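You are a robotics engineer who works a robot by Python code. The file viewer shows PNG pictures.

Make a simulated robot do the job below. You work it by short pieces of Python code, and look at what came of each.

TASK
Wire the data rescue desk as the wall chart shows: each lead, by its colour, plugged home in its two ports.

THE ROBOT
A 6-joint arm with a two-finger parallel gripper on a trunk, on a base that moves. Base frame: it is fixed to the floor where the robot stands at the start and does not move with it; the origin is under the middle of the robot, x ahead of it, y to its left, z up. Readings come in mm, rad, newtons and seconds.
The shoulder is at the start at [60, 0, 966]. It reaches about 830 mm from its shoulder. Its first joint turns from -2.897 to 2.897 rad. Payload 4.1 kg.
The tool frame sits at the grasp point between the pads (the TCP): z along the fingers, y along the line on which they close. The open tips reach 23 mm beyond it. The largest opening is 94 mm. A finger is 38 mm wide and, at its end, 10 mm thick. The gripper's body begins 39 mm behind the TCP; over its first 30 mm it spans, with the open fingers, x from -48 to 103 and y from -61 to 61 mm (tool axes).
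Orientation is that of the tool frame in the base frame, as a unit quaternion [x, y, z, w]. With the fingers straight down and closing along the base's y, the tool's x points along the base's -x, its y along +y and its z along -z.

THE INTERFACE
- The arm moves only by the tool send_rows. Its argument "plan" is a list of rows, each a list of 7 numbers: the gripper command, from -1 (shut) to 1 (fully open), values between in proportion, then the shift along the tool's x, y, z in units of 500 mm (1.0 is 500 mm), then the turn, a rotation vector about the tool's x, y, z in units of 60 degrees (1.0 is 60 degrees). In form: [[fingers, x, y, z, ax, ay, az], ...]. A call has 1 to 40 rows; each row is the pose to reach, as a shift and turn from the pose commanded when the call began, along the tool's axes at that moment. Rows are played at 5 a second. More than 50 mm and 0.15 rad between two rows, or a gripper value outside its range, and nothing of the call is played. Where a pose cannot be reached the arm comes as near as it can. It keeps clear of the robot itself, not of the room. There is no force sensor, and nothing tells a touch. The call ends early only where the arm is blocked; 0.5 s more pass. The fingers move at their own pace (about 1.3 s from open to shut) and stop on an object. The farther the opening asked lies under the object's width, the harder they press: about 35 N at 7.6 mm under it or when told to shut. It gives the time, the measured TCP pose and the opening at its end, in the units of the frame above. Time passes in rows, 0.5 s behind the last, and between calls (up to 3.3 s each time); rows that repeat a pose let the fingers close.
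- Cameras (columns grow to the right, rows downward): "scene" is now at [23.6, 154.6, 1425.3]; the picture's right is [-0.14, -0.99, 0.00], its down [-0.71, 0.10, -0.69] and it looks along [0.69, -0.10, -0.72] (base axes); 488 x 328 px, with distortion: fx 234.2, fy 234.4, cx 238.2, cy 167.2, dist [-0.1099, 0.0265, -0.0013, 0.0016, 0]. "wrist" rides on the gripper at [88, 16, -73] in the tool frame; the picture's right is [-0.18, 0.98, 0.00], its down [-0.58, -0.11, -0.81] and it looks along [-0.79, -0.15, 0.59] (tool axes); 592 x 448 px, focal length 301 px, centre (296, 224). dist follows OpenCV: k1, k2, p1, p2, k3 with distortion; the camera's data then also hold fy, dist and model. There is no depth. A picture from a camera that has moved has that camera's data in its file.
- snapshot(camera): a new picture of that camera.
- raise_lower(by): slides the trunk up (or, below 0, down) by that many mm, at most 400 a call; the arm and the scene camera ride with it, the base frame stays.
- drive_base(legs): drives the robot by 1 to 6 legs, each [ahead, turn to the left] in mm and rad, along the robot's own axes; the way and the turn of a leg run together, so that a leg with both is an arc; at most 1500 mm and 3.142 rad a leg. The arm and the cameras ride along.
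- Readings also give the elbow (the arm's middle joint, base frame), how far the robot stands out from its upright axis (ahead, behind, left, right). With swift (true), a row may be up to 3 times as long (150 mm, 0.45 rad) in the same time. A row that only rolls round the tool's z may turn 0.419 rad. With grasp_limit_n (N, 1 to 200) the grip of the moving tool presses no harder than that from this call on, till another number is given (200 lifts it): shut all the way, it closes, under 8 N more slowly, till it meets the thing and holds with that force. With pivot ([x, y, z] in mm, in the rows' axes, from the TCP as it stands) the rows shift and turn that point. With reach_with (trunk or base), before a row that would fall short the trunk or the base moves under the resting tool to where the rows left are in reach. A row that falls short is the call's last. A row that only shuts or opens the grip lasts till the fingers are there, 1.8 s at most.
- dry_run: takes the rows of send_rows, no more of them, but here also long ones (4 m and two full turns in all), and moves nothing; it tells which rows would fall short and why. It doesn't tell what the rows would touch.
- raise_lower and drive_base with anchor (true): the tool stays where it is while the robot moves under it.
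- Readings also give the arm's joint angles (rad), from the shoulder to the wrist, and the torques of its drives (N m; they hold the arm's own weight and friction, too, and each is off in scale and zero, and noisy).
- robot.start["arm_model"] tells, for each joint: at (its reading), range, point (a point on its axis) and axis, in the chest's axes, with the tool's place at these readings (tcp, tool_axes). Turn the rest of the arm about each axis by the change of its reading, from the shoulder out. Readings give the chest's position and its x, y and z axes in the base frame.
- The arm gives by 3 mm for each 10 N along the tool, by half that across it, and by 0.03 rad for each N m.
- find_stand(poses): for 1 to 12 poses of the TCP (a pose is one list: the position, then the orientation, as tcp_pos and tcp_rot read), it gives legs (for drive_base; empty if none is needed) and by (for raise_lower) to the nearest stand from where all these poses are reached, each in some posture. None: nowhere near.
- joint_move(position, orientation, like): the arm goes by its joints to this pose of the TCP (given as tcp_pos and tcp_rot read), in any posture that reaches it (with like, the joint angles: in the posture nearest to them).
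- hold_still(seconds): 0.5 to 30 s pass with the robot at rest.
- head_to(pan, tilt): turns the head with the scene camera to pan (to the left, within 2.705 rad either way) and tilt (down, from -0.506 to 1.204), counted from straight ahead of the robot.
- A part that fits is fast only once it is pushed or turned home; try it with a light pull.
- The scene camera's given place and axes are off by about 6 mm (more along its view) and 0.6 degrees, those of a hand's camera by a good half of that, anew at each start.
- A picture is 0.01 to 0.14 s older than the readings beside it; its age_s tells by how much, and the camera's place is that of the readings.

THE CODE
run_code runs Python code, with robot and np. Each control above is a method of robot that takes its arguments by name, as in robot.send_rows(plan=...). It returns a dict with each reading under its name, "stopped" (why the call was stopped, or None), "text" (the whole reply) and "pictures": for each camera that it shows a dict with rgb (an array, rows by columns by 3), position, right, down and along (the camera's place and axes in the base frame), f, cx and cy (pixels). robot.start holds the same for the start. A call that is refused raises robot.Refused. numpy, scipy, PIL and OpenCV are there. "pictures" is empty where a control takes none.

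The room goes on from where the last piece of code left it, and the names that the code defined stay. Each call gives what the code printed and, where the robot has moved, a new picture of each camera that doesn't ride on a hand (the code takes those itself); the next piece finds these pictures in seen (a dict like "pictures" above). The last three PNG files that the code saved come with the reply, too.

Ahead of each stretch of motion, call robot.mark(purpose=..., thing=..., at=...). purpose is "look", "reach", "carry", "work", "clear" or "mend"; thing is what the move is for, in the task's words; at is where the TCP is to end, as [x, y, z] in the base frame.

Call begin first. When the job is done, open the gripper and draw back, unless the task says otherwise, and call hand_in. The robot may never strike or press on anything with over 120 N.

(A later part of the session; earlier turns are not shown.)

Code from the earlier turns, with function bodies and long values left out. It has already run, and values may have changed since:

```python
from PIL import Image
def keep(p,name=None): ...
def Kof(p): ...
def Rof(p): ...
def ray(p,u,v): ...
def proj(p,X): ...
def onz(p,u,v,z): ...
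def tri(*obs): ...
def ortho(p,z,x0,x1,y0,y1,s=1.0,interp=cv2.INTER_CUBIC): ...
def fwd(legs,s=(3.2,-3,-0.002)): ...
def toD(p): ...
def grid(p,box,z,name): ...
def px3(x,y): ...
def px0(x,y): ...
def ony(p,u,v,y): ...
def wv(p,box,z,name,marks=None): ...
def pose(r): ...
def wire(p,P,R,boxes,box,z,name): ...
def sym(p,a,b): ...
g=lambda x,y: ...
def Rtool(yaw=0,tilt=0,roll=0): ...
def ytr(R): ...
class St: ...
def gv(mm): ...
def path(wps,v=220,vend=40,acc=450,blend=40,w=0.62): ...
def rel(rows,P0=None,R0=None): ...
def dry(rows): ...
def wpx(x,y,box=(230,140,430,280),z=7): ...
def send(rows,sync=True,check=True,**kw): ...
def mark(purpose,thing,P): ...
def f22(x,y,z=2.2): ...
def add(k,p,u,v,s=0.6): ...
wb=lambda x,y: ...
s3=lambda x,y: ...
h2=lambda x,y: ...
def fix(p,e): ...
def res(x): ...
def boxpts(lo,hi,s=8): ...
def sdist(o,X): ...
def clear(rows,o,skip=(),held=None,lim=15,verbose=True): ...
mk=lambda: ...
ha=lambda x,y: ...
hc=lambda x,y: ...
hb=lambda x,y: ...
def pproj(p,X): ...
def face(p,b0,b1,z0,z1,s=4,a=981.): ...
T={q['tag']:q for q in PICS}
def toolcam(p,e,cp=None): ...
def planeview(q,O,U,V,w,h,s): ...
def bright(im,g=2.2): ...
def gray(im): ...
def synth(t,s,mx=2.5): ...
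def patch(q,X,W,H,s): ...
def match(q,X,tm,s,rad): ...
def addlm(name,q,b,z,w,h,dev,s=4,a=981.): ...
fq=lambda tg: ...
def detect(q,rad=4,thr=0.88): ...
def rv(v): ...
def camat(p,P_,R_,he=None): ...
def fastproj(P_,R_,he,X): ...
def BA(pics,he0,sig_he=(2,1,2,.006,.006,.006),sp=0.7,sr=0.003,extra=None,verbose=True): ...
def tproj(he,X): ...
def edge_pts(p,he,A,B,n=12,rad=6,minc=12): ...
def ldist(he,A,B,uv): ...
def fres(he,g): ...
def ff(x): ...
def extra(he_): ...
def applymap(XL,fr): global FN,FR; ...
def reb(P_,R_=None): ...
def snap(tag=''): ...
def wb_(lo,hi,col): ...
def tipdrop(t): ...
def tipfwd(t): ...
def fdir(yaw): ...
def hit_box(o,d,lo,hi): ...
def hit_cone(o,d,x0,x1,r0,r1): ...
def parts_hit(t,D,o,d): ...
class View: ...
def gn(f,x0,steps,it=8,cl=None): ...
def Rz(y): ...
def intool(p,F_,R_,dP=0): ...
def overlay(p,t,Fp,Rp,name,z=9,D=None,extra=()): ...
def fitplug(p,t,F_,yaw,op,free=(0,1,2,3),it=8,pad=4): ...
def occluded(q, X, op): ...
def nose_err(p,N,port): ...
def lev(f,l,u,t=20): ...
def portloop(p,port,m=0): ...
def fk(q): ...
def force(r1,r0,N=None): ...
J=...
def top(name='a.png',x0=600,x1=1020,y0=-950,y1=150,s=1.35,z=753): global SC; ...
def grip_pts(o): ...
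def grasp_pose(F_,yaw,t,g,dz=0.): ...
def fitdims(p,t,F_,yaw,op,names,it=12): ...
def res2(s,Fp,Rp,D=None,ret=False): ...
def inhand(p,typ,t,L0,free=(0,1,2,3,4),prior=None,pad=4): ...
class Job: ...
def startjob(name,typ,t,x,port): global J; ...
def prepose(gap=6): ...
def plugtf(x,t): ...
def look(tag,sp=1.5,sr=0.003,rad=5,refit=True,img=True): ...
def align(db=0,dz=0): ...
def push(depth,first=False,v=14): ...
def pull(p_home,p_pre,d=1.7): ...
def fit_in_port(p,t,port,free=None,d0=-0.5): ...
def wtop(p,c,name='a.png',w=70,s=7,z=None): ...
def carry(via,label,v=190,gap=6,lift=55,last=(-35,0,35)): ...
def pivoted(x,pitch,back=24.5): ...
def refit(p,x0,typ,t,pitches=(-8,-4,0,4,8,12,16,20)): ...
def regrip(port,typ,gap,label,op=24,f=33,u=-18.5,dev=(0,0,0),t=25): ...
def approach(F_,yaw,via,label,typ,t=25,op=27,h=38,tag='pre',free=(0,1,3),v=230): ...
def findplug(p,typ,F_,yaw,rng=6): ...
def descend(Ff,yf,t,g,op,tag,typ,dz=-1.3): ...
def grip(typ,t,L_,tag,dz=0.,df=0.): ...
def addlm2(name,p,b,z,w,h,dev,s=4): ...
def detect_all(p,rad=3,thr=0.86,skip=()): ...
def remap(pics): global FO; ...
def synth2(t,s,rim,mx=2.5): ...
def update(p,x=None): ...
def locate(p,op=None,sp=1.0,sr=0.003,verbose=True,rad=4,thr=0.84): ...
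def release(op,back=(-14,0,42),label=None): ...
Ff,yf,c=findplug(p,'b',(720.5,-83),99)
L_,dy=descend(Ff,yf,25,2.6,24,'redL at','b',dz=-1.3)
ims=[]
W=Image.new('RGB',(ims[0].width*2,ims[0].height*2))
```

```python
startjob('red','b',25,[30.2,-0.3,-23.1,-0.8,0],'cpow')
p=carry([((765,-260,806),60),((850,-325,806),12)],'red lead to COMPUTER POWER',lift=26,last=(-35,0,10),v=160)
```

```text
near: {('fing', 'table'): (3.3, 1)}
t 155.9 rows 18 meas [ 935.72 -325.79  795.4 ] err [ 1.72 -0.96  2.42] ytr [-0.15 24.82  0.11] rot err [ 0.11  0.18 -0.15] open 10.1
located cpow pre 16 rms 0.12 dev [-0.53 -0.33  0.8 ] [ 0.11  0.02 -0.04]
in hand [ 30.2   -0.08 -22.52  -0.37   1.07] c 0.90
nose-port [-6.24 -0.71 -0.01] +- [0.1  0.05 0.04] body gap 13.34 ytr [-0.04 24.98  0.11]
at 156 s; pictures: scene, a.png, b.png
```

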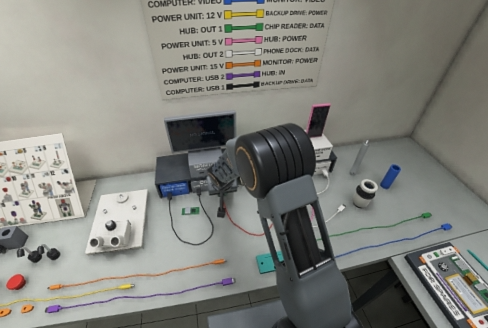

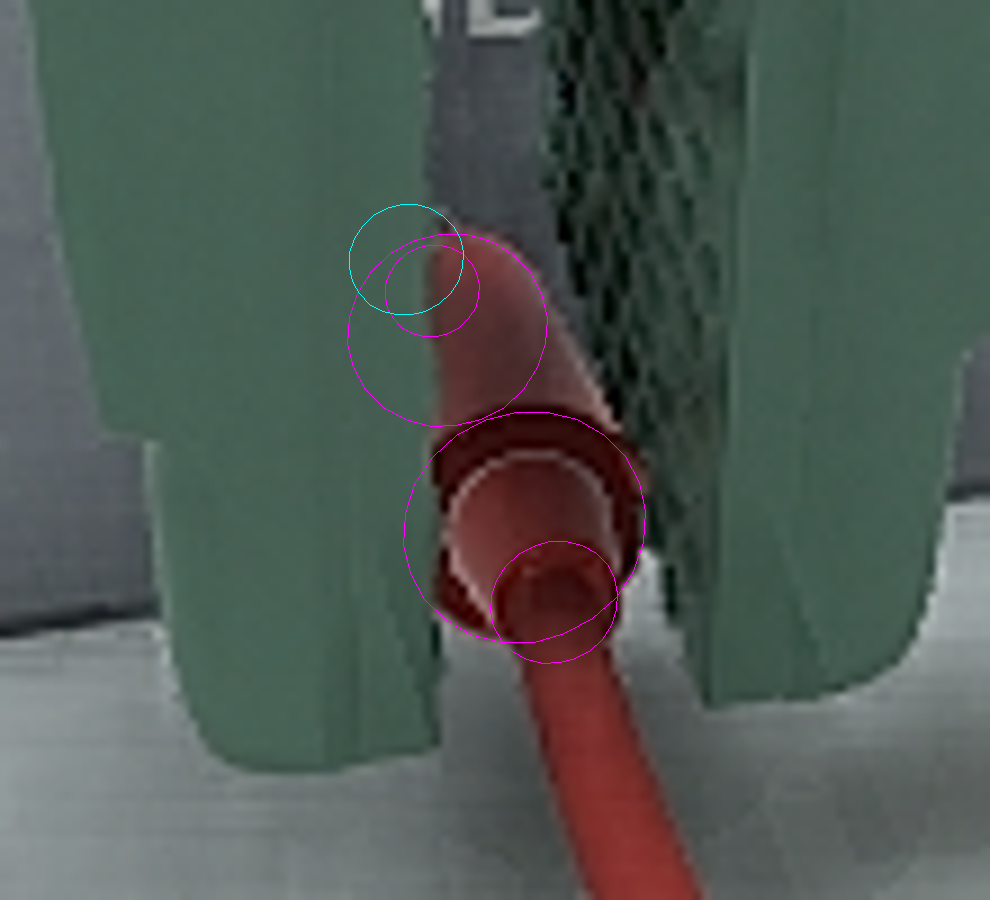

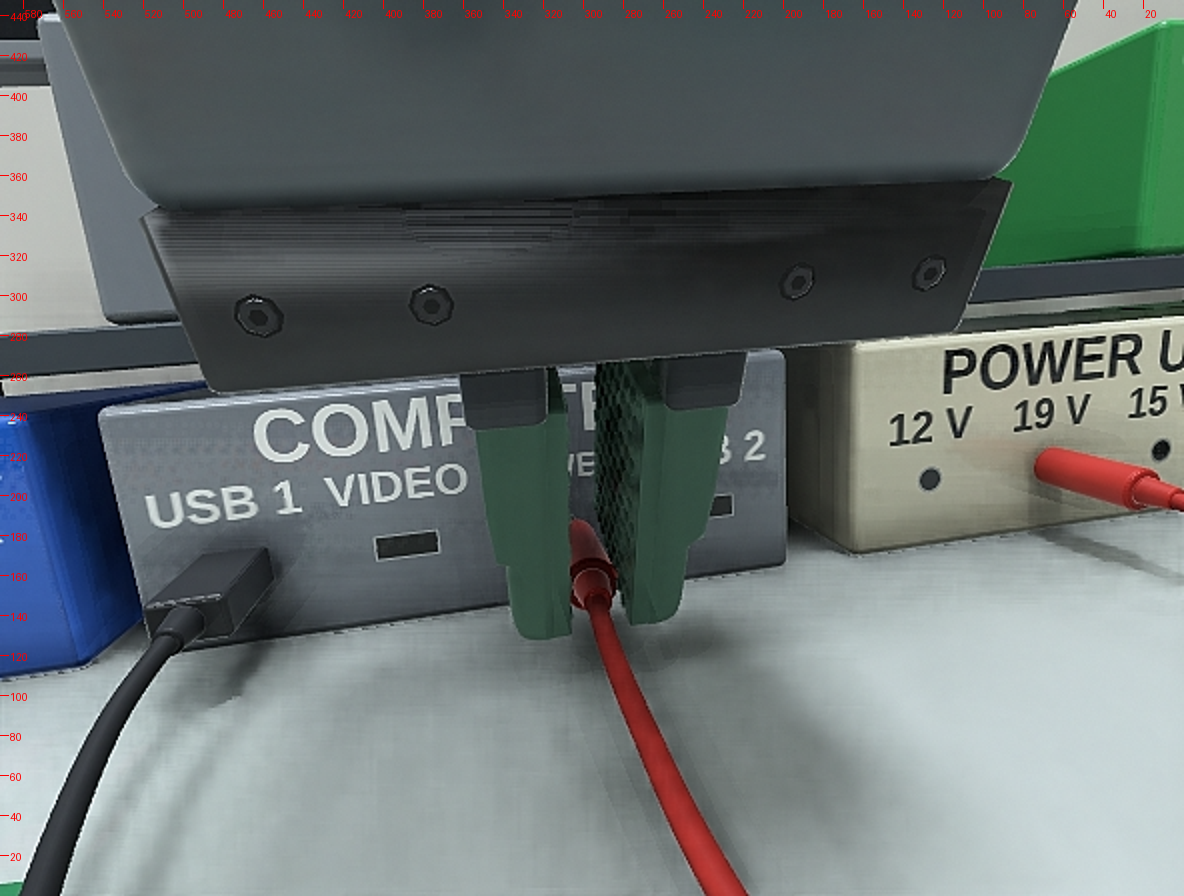

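```python
update(p,[30.2,-0.1,-22.65,-0.37,0.9]); align(); push(8,True); p1=look('cpow in1',sp=4,sr=0.006,rad=5)
```

```text
nose-port [-6.24 -0.46  0.55] [0.1  0.05 0.04]
t 157.5 rows 6 meas [ 945.37 -324.45  793.5 ] err [-2.86 -0.08  1.07] ytr [-0.06 24.69 -0.  ] rot err [-0.    0.31 -0.06] open 10.1
cmd depth 8 F [ 8.41 -0.83 -0.99]
located cpow in1 14 rms 0.12 dev [-4.12 -0.02  1.09] [-0.05  0.44 -0.03]
in hand [ 30.2   -0.06 -21.69  -0.14   2.84] c 0.87
nose-port [4.24 0.26 0.02] +- [0.13 0.04 0.04] body gap 2.86 ytr [-0.03 24.56 -0.05]
at 157 s; pictures: scene, b.png, a.png
```

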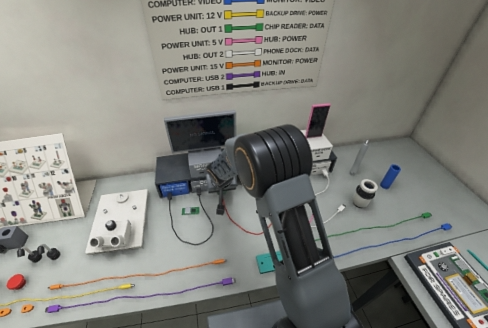

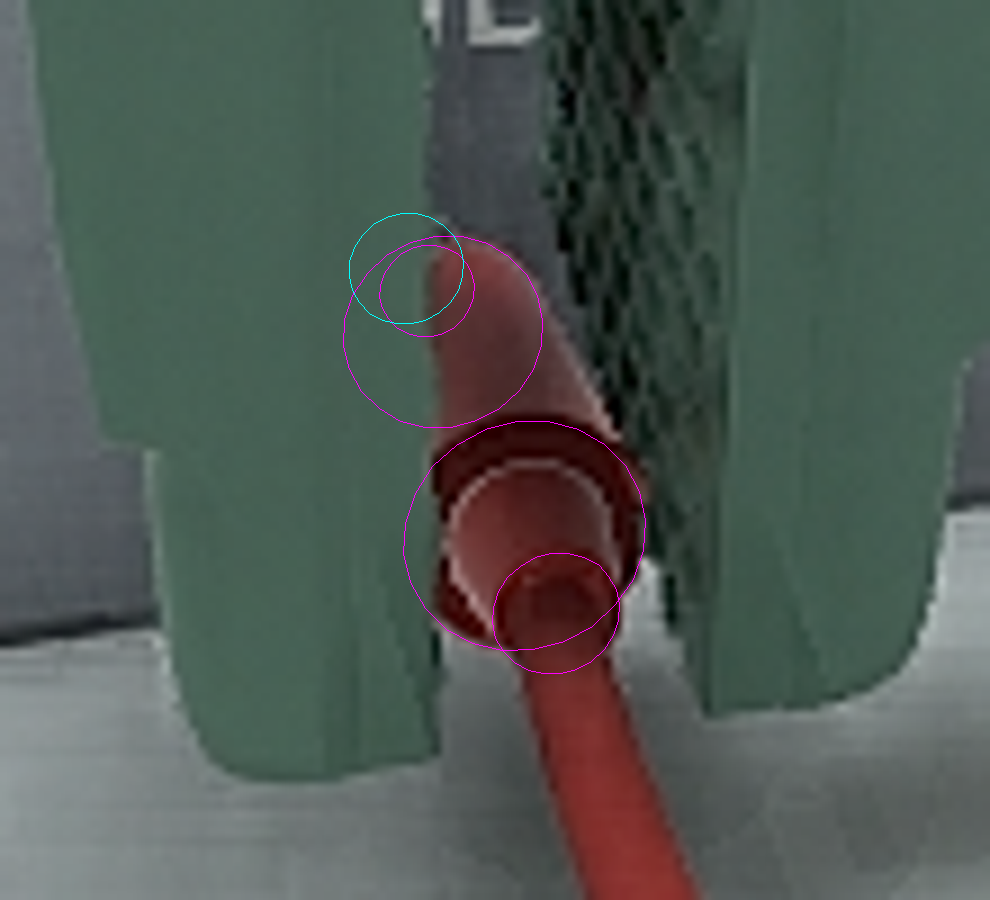

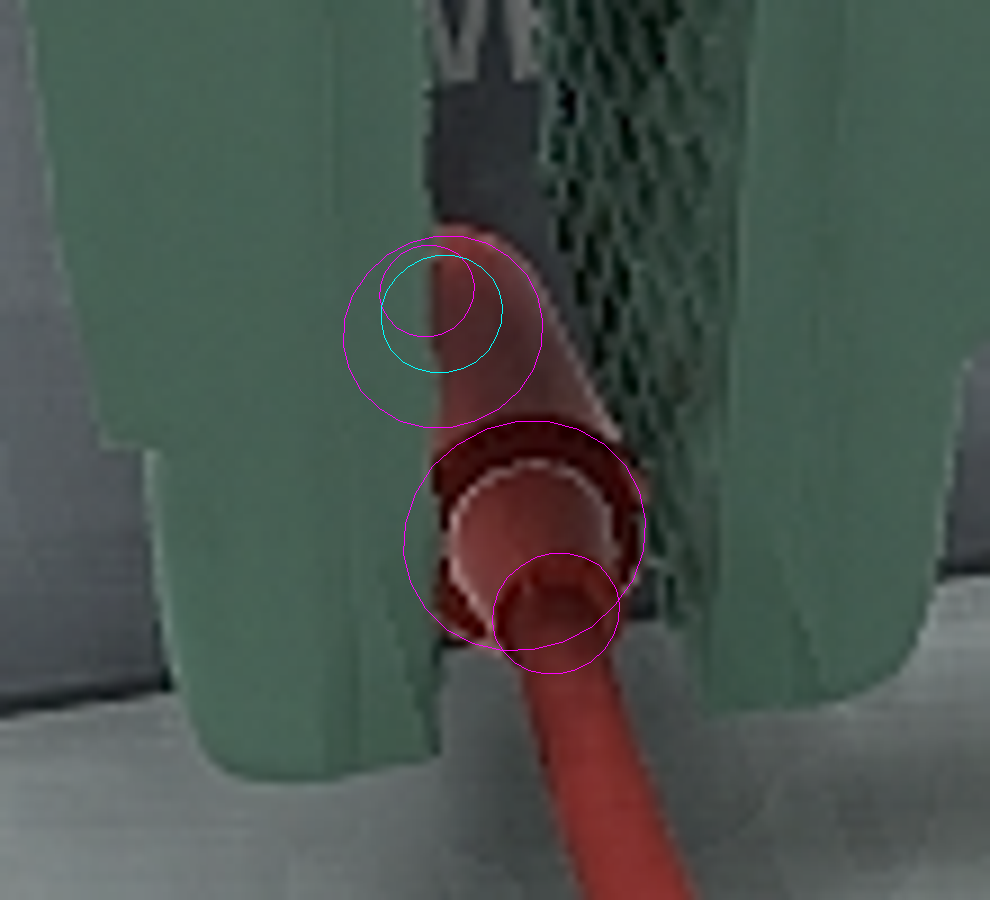

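```python
J.Pal[2]+=0.6; push(15.5); p2=look('cpow in2',sp=8,sr=0.008,rad=5)
```

```text
t 158.4 rows 3 meas [ 947.62 -324.06  794.  ] err [-8.11  0.31  0.97] ytr [-0.12 23.73 -0.18] rot err [-0.18  1.27 -0.12] open 10.1
cmd depth 15.5 F [22.07  0.77 -2.08]
located cpow in2 14 rms 0.12 dev [-9.48 -0.06  0.86] [-0.14  1.31  0.02]
in hand [ 30.2    0.15 -21.3    0.33   3.76] c 0.86
nose-port [ 6.03  0.22 -0.18] +- [0.13 0.04 0.05] body gap 1.07 ytr [ 0.03 23.69 -0.14]
at 158 s; pictures: scene, a.png
```

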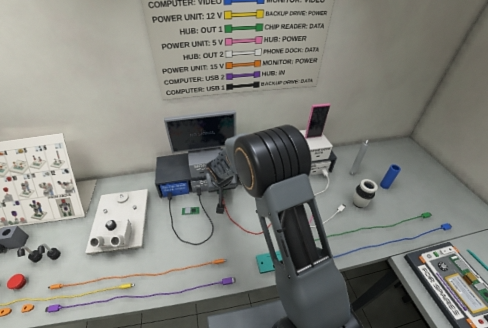

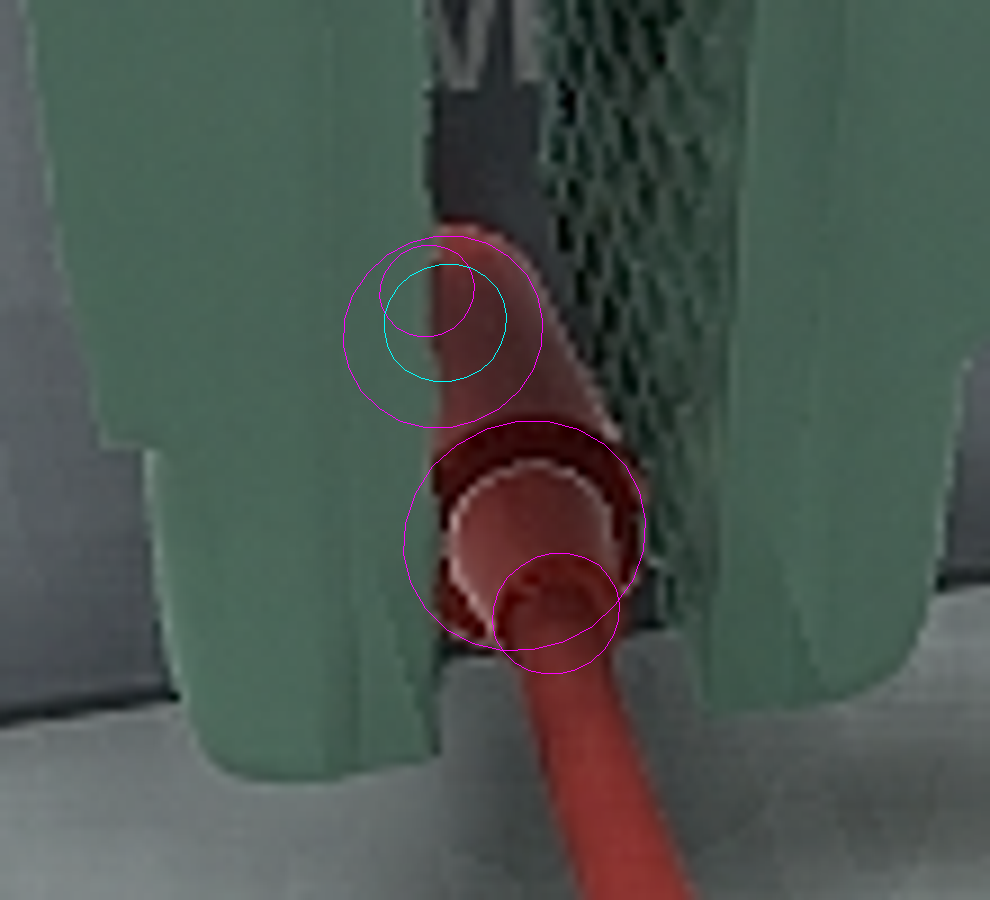

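```python
Fp,mv=pull(p2,J.pre,d=2.2)
if mv<1.0:
    p=release(22); wv(p,(200,40,420,260),5,'b.png'); top('c.png',600,1020,-620,260,1.5)
```

```text
t 159.1 rows 2 meas [ 948.29 -324.28  794.6 ] err [3.7  0.09 1.57] ytr [-0.14 24.96  0.09] rot err [ 0.09  0.04 -0.14] open 10.1
located cpow pull 14 rms 0.11 dev [ 1.07 -0.11  0.56] [ 0.06  0.2  -0.06]
pull F [-3.82 -2.5   4.51] moved back 0.61
t 159.9 rows 1 meas [ 945.82 -324.71  793.8 ] err [ 1.23 -0.34  0.77] ytr [-0.14 24.96  0.09] rot err [ 0.09  0.04 -0.14] open 22.2
t 160.9 rows 3 meas [ 931.31 -323.86  835.5 ] err [0.72 0.51 0.47] ytr [-0.14 24.96  0.09] rot err [ 0.09  0.04 -0.14] open 22.2
located cpow out 16 rms 0.11 dev [-0.85 -0.38  0.75] [ 0.08 -0.03  0.07]
seat ('gap 0.09 lat -0.12', 'yaw -0.5 pitch 1.8', 'c 0.90')
at 161 s; pictures: scene, a.png, b.png, c.png
```

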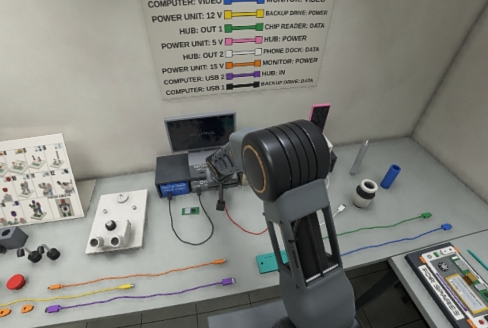

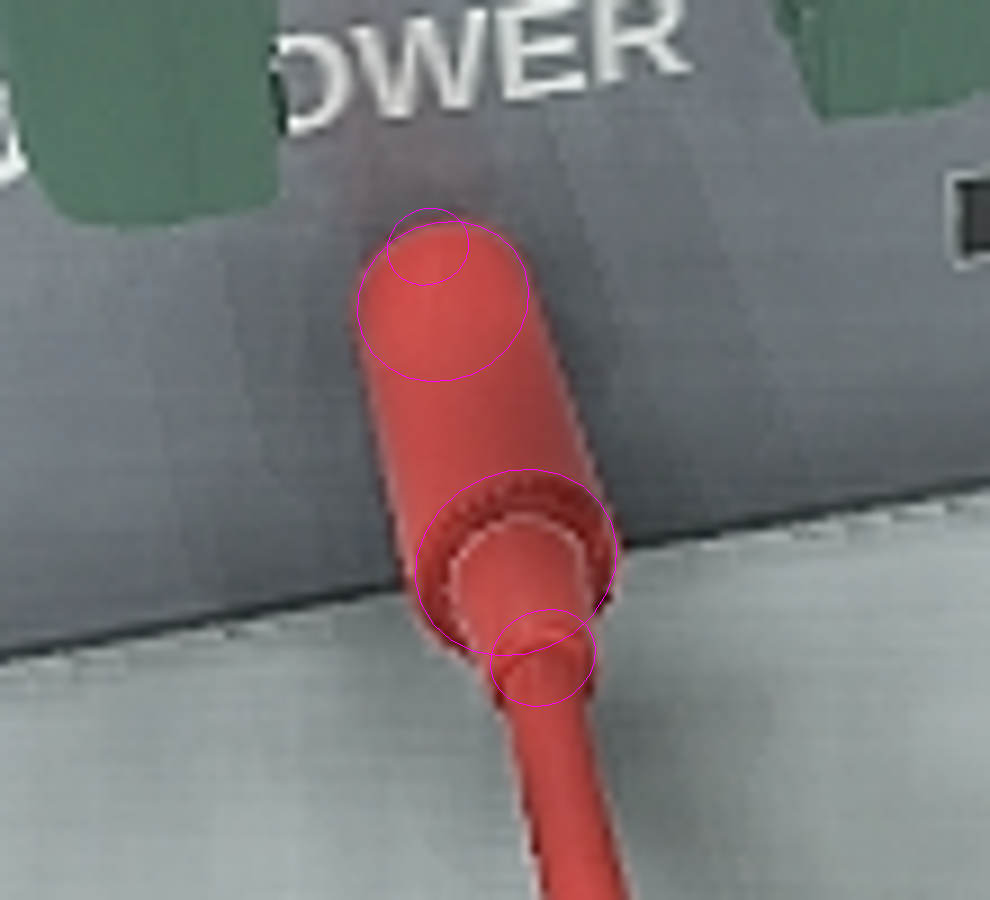

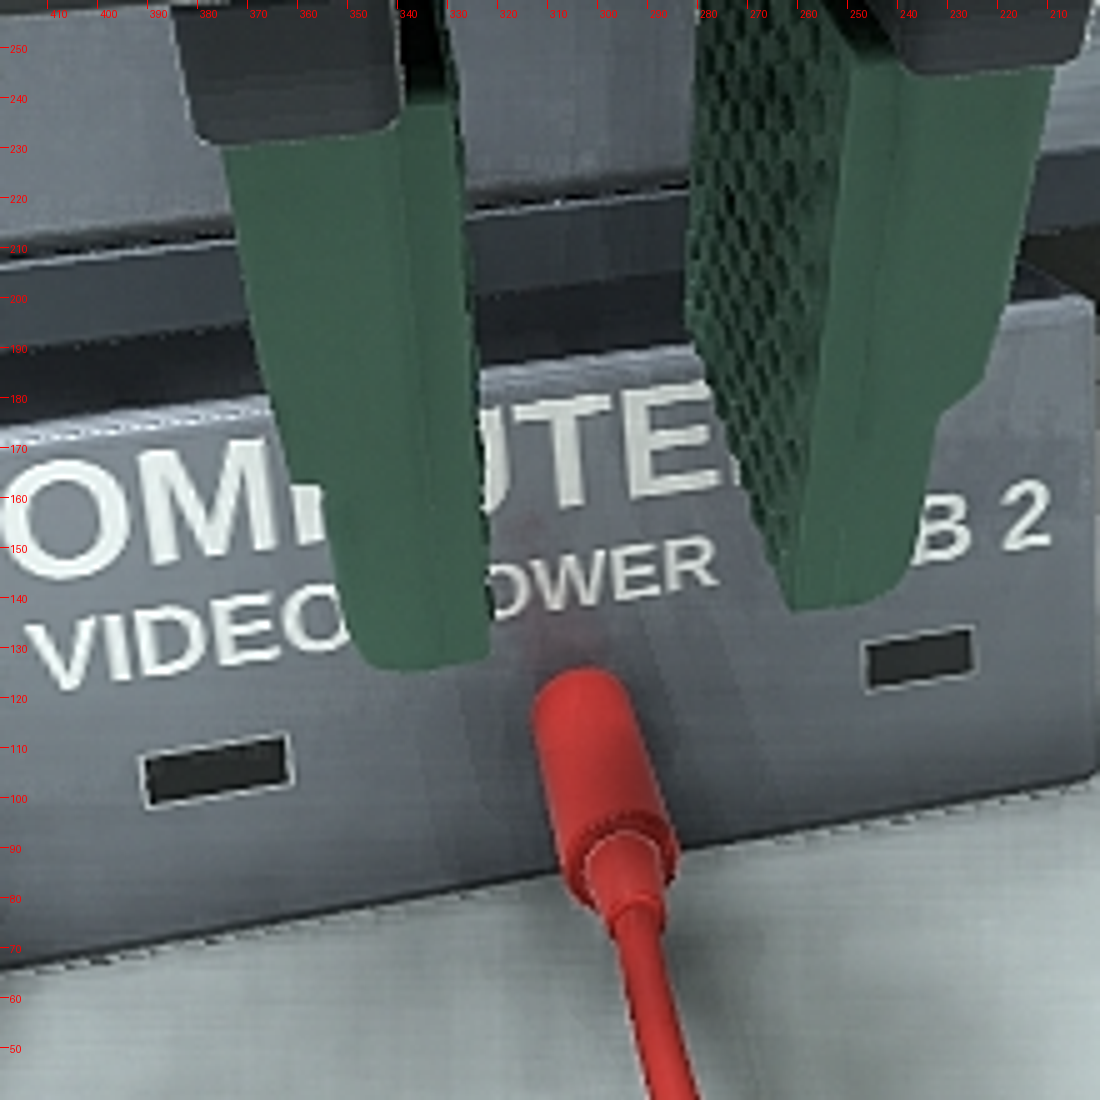

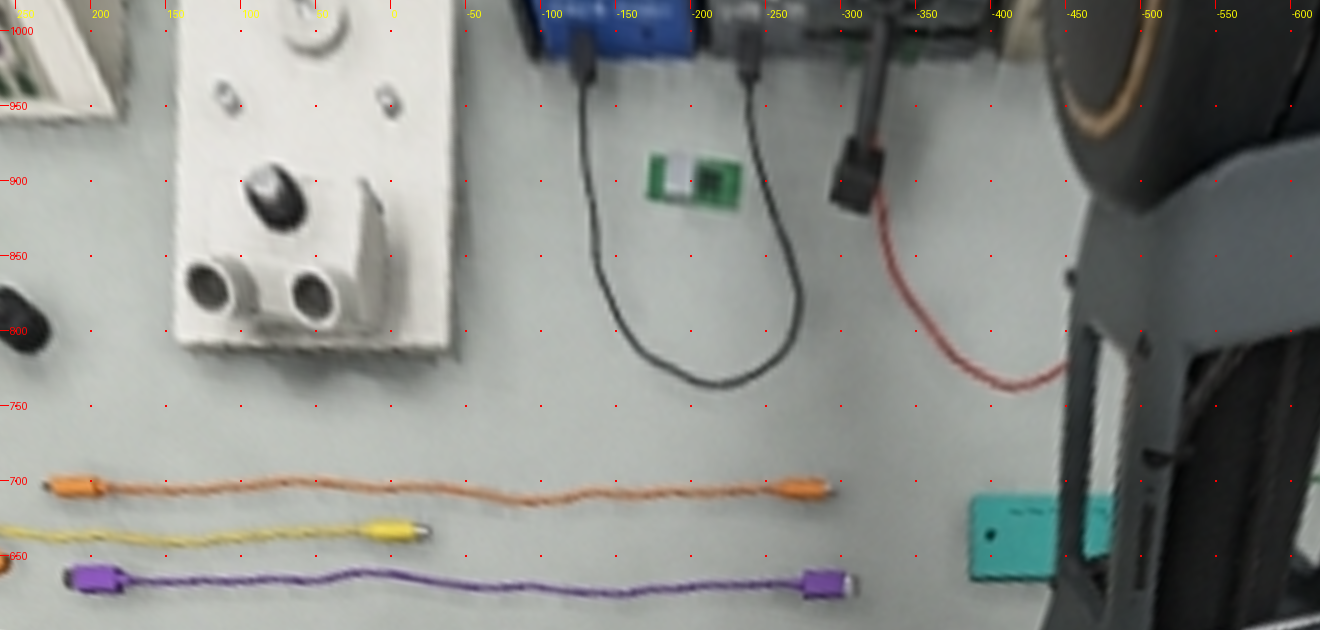

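```python
# corners of the dark rail and the light housing, as rays in the tool frame
p=approach((688,-293),-90,[((860,-315,860),-15),((740,-275,850),-75)],'orange lead',"b",t=25,op=24,h=36,tag='orangeR pre')
Ff,yf,c=findplug(p,'b',(688,-293),-90)
```

```text
near: {}
t 164.5 rows 15 meas [ 688.89 -264.4   814.6 ] err [0.89 0.21 0.38] ytr [-90.15  24.83   0.04] rot err [ 0.17 -0.04 -0.15] open 24.0
plug [ 689.46 -291.92  755.15] yaw -90.4 cost 0.68
at 164 s; pictures: scene, c.png, a.png, b.png
```

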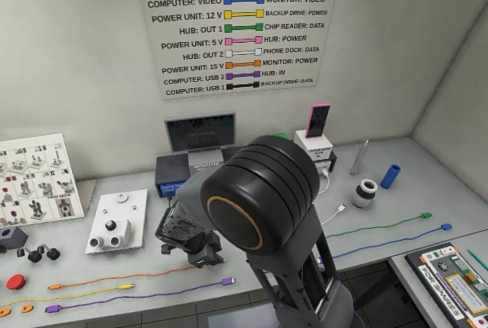

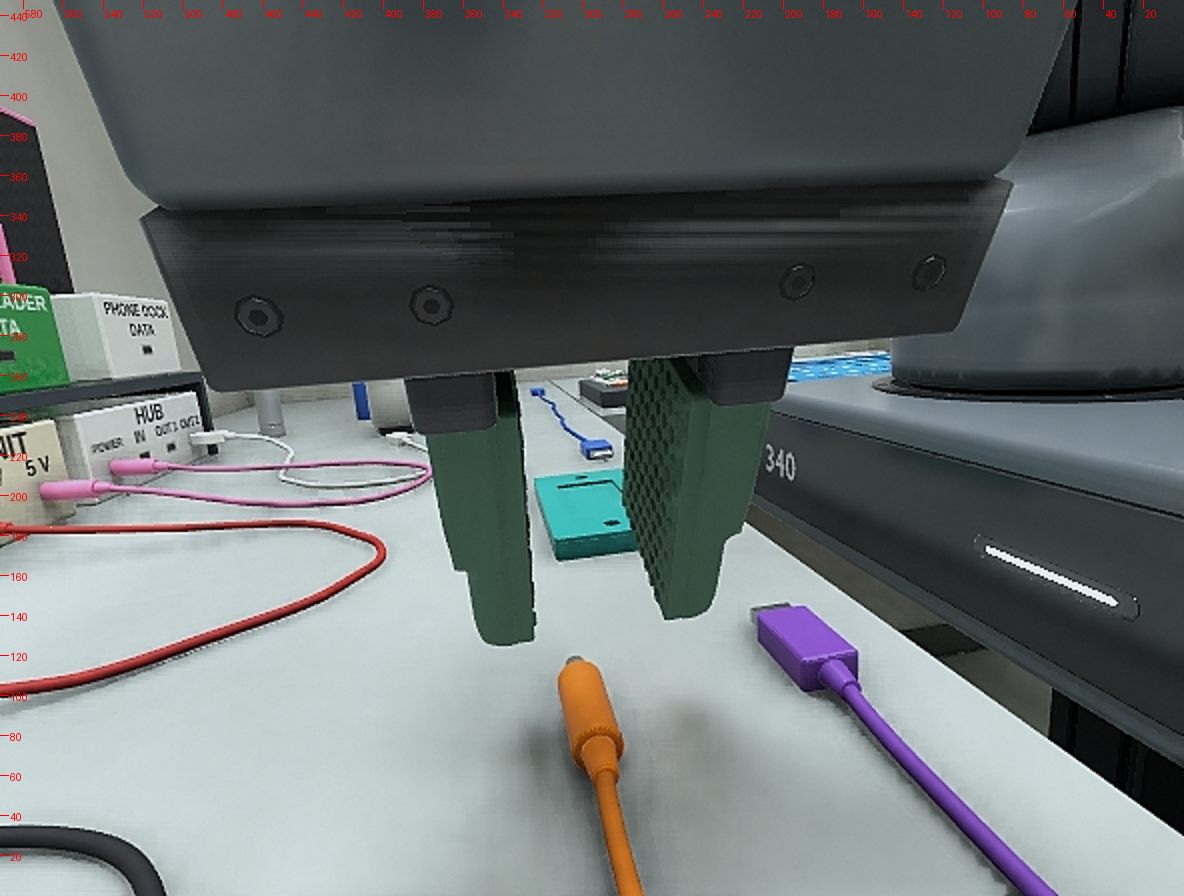

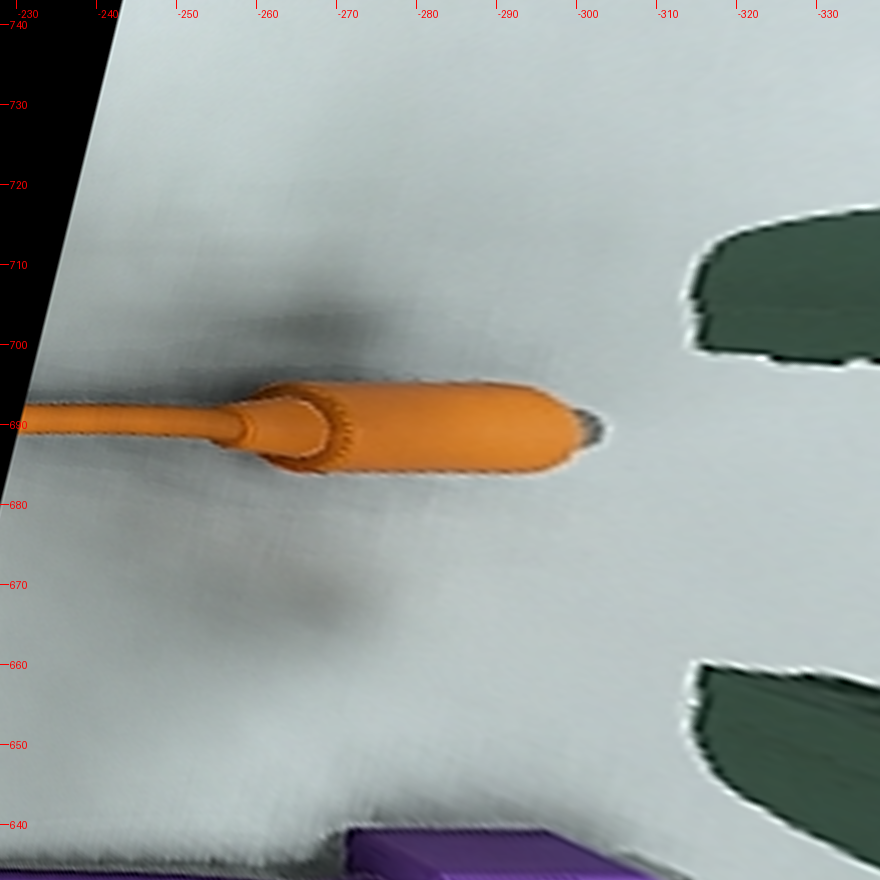

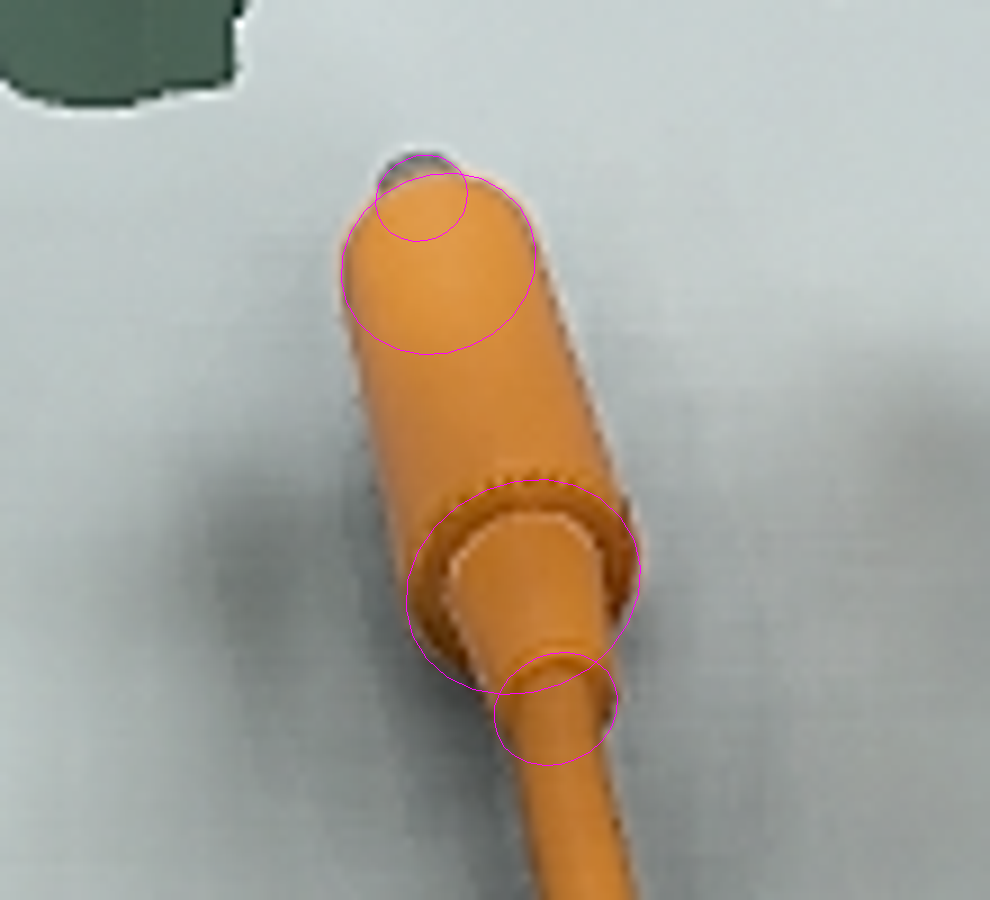

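```python
L_,dy=descend(Ff,yf,25,1.3,24,'orangeR at','b',dz=-1.2)
```

```text
t 165.5 rows 3 meas [ 691.24 -263.72  778.2 ] err [1.61 0.5  1.18] ytr [-90.65  25.07   0.02] rot err [-0.07 -0.02 -0.28] open 23.9
F [-0.16 -0.37 -1.91]
in hand by size [ 27.35  -1.23 -23.  ] by touch [ 28.78  -1.4  -23.52] g 2.39 dyaw -0.07 cost 0.99
at 165 s; pictures: scene, a.png
```

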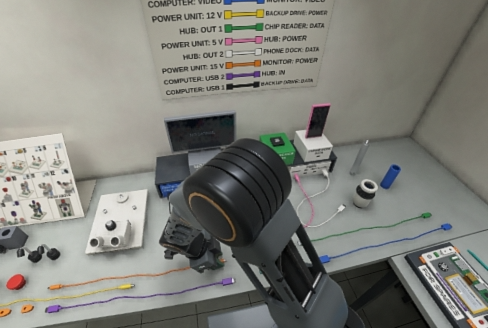

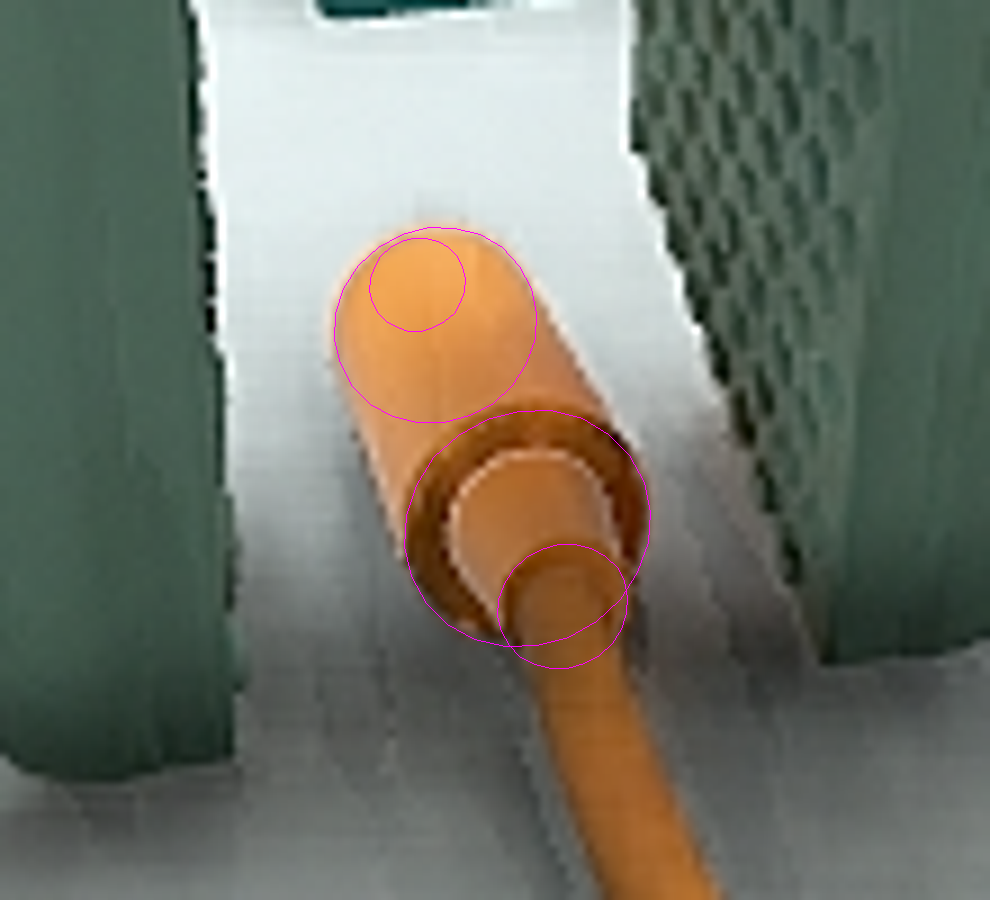

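```python
x=grip('b',25,L_,'orangeR grip',dz=0,df=-0.6)
```

```text
t 166.2 rows 1 meas [ 689.88 -263.36  778.9 ] err [1.65 0.25 1.88] ytr [-90.65  25.07   0.02] rot err [-0.07 -0.02 -0.28] open 10.1
F [-1.28 -0.37 -2.63]
fit [ 29.47   0.05 -23.52   0.08   0.  ] c 2.01
at 166 s; pictures: scene, a.png
```

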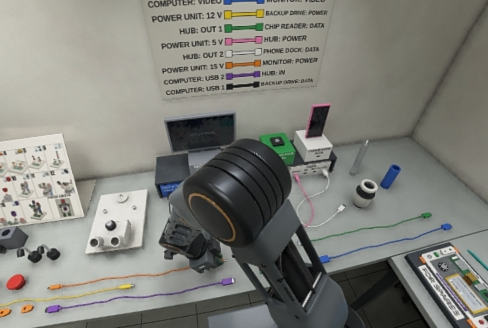

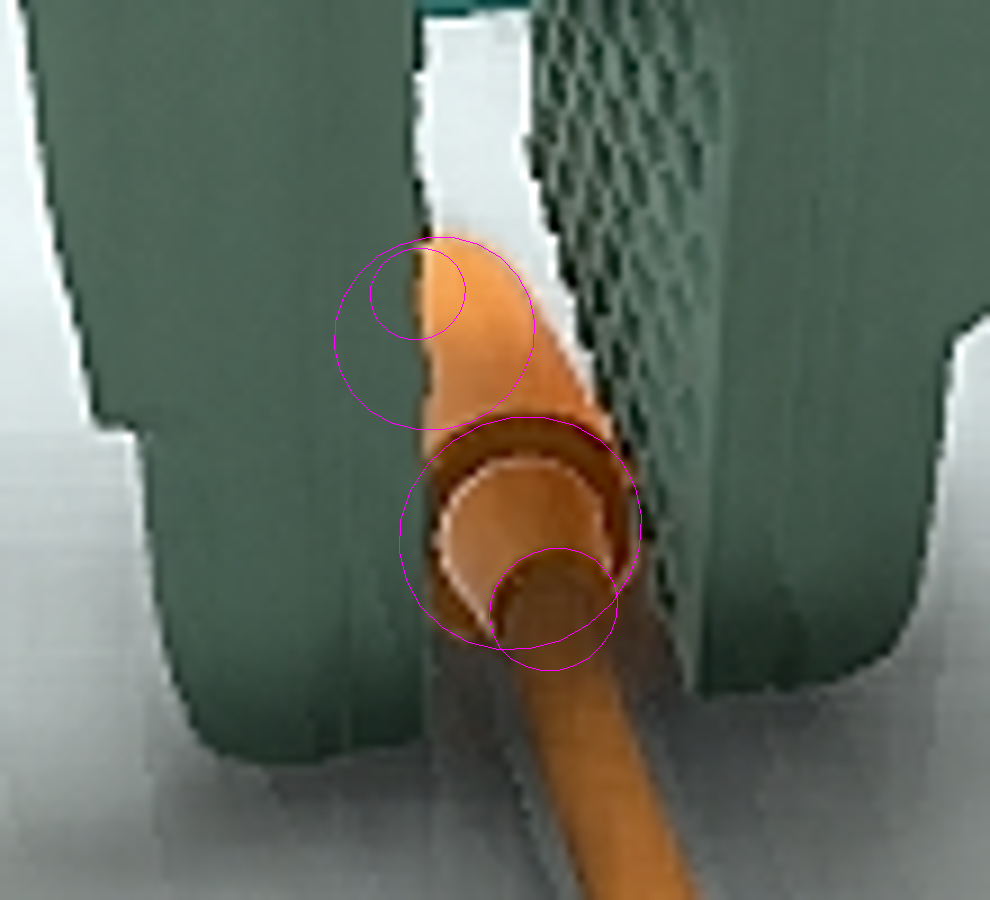

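```python
startjob('orange','b',25,[29.4,0.0,-23.5,0,0],'15V')
p=carry([((712,-480,810),-78),((810,-517,810),-18)],'orange lead to POWER UNIT 15 V',lift=27,last=(-35,0,11),v=170)
```

```text
near: {('fing', 'table'): (3.6, 1)}
t 171.0 rows 22 meas [ 935.91 -517.18  792.7 ] err [ 1.06 -0.26 -0.65] ytr [-0.26 24.94  0.12] rot err [ 0.12  0.06 -0.26] open 9.6
located 15V pre 14 rms 0.07 dev [-0.68  0.08 -0.33] [ 0.08  0.05 -0.22]
in hand [ 29.4   -0.19 -23.21  -0.45   0.52] c 1.26
nose-port [-6.4  -0.32 -1.16] +- [0.09 0.05 0.03] body gap 13.50 ytr [-0.22 24.95  0.08]
at 171 s; pictures: scene, a.png, b.png
```

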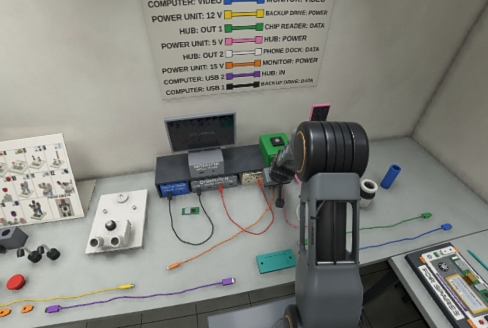

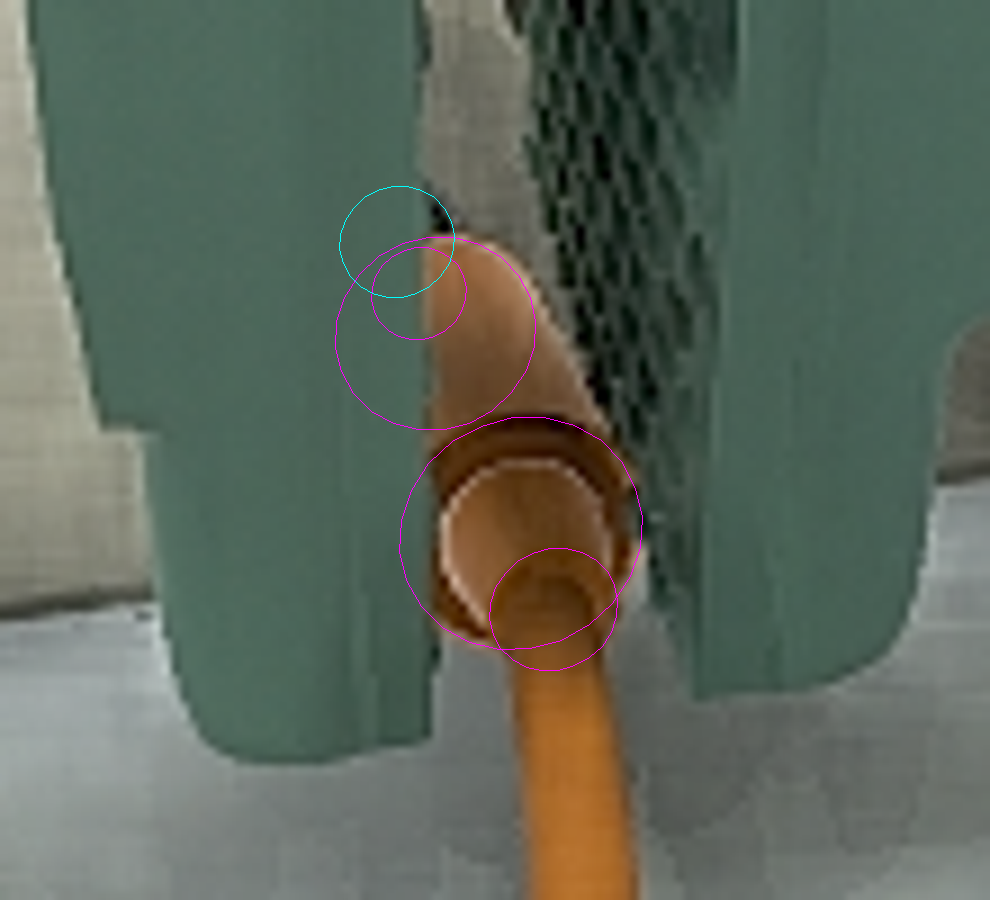

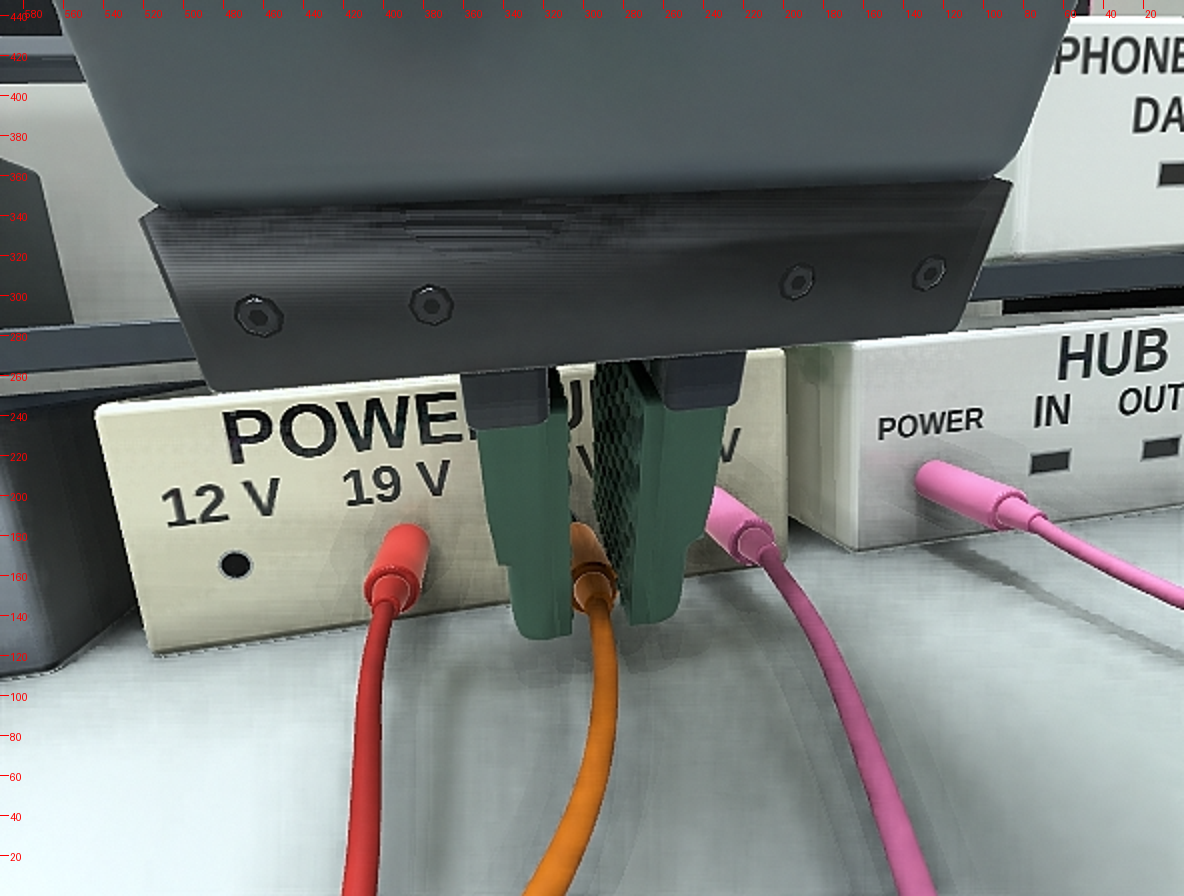

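```python
update(p,[29.4,-0.15,-23.25,-0.4,0.45]); align(dz=-0.2); push(8,True); p1=look('15V in1',sp=4,sr=0.006,rad=5)
```

```text
nose-port [-6.41 -0.52 -0.85] [0.09 0.05 0.03]
t 172.7 rows 6 meas [ 946.76 -516.67  796.1 ] err [-2.5  -0.27  2.1 ] ytr [ 0.08 24.49  0.12] rot err [0.12 0.51 0.08] open 9.6
cmd depth 8 F [ 8.26 -0.94 -1.61]
located 15V in1 14 rms 0.10 dev [-3.89 -0.24  0.8 ] [0.11 0.79 0.26]
in hand [ 29.4   -0.42 -23.23  -0.82   0.41] c 1.08
nose-port [ 4.5  -0.01  0.46] +- [0.07 0.04 0.03] body gap 2.60 ytr [ 0.26 24.21  0.11]
at 173 s; pictures: scene, b.png, a.png
```

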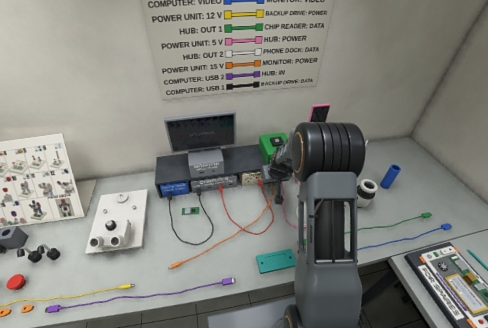

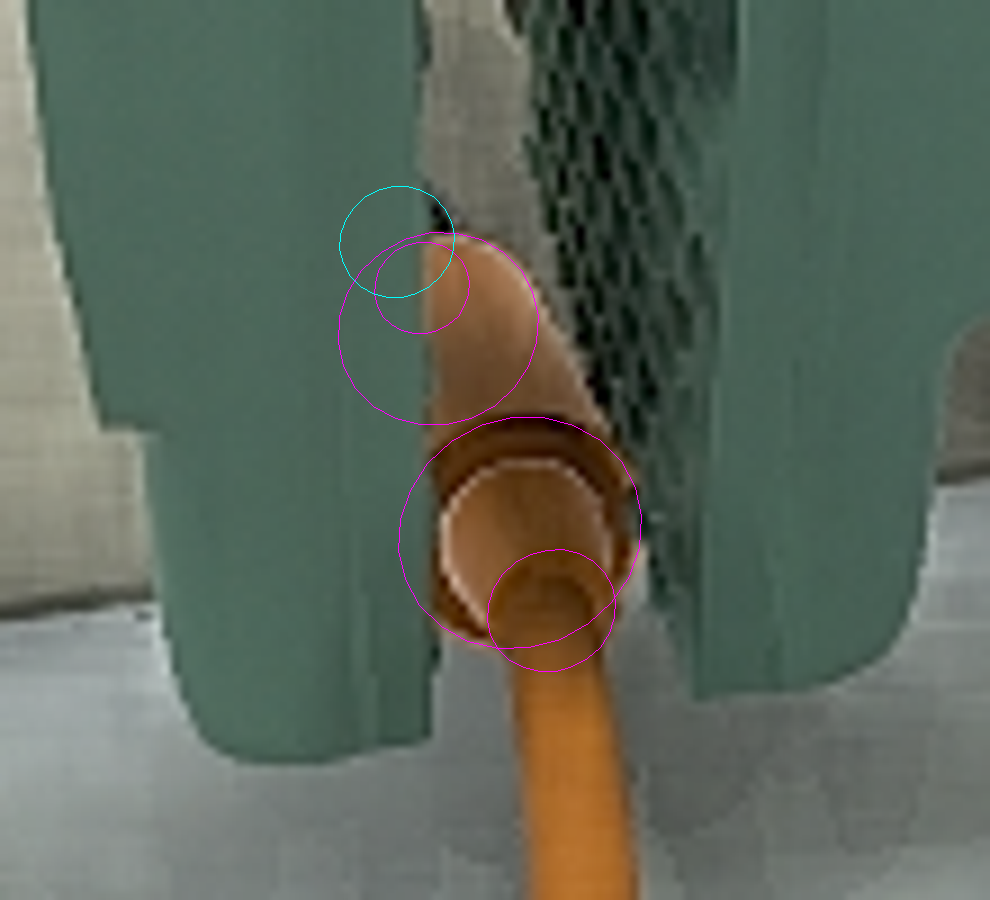

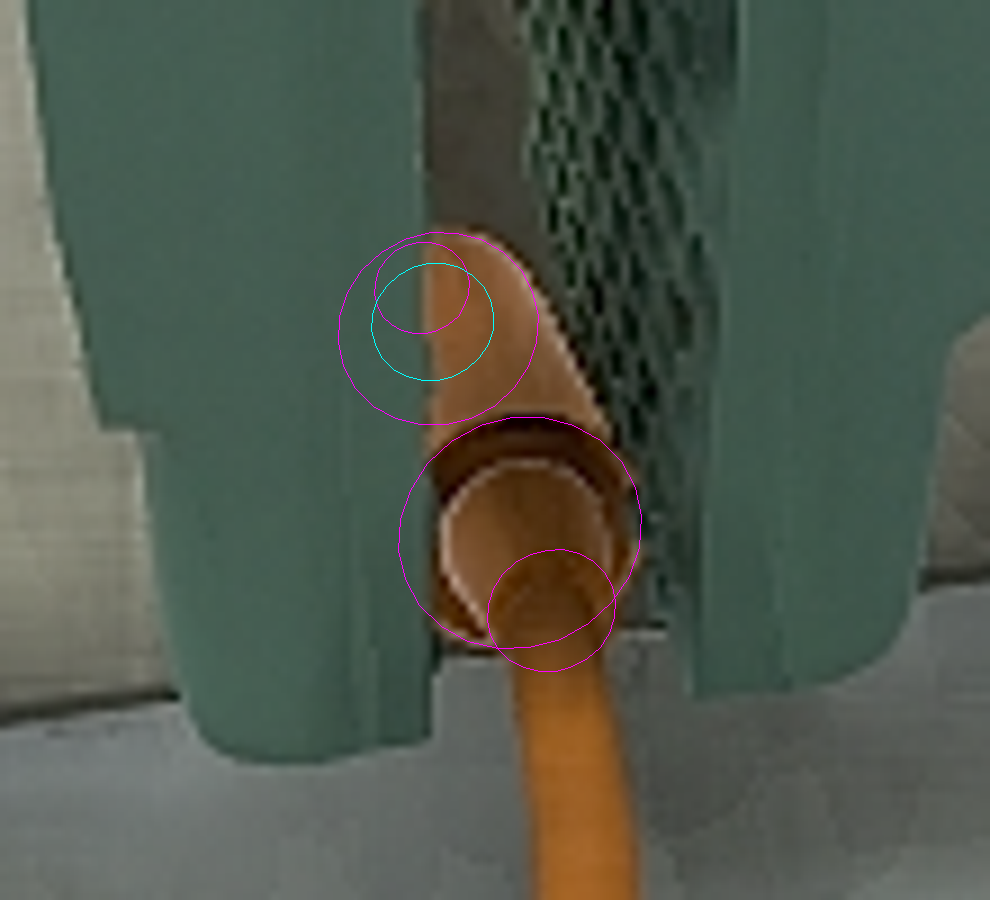

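```python
push(15.5); p2=look('15V in2',sp=8,sr=0.008,rad=5)
```

```text
t 173.4 rows 3 meas [ 948.26 -515.39  795.1 ] err [-8.5   1.01  1.1 ] ytr [-0.05 23.78  0.15] rot err [ 0.15  1.22 -0.05] open 9.6
cmd depth 15.5 F [23.87  1.27 -3.88]
located 15V in2 14 rms 0.10 dev [-9.91 -0.33  0.69] [0.21 1.52 0.25]
in hand [ 29.4   -0.35 -22.65  -0.53   1.68] c 1.18
nose-port [ 5.67 -0.06 -0.12] +- [0.07 0.03 0.03] body gap 1.43 ytr [ 0.24 23.48  0.22]
at 173 s; pictures: scene, a.png
```

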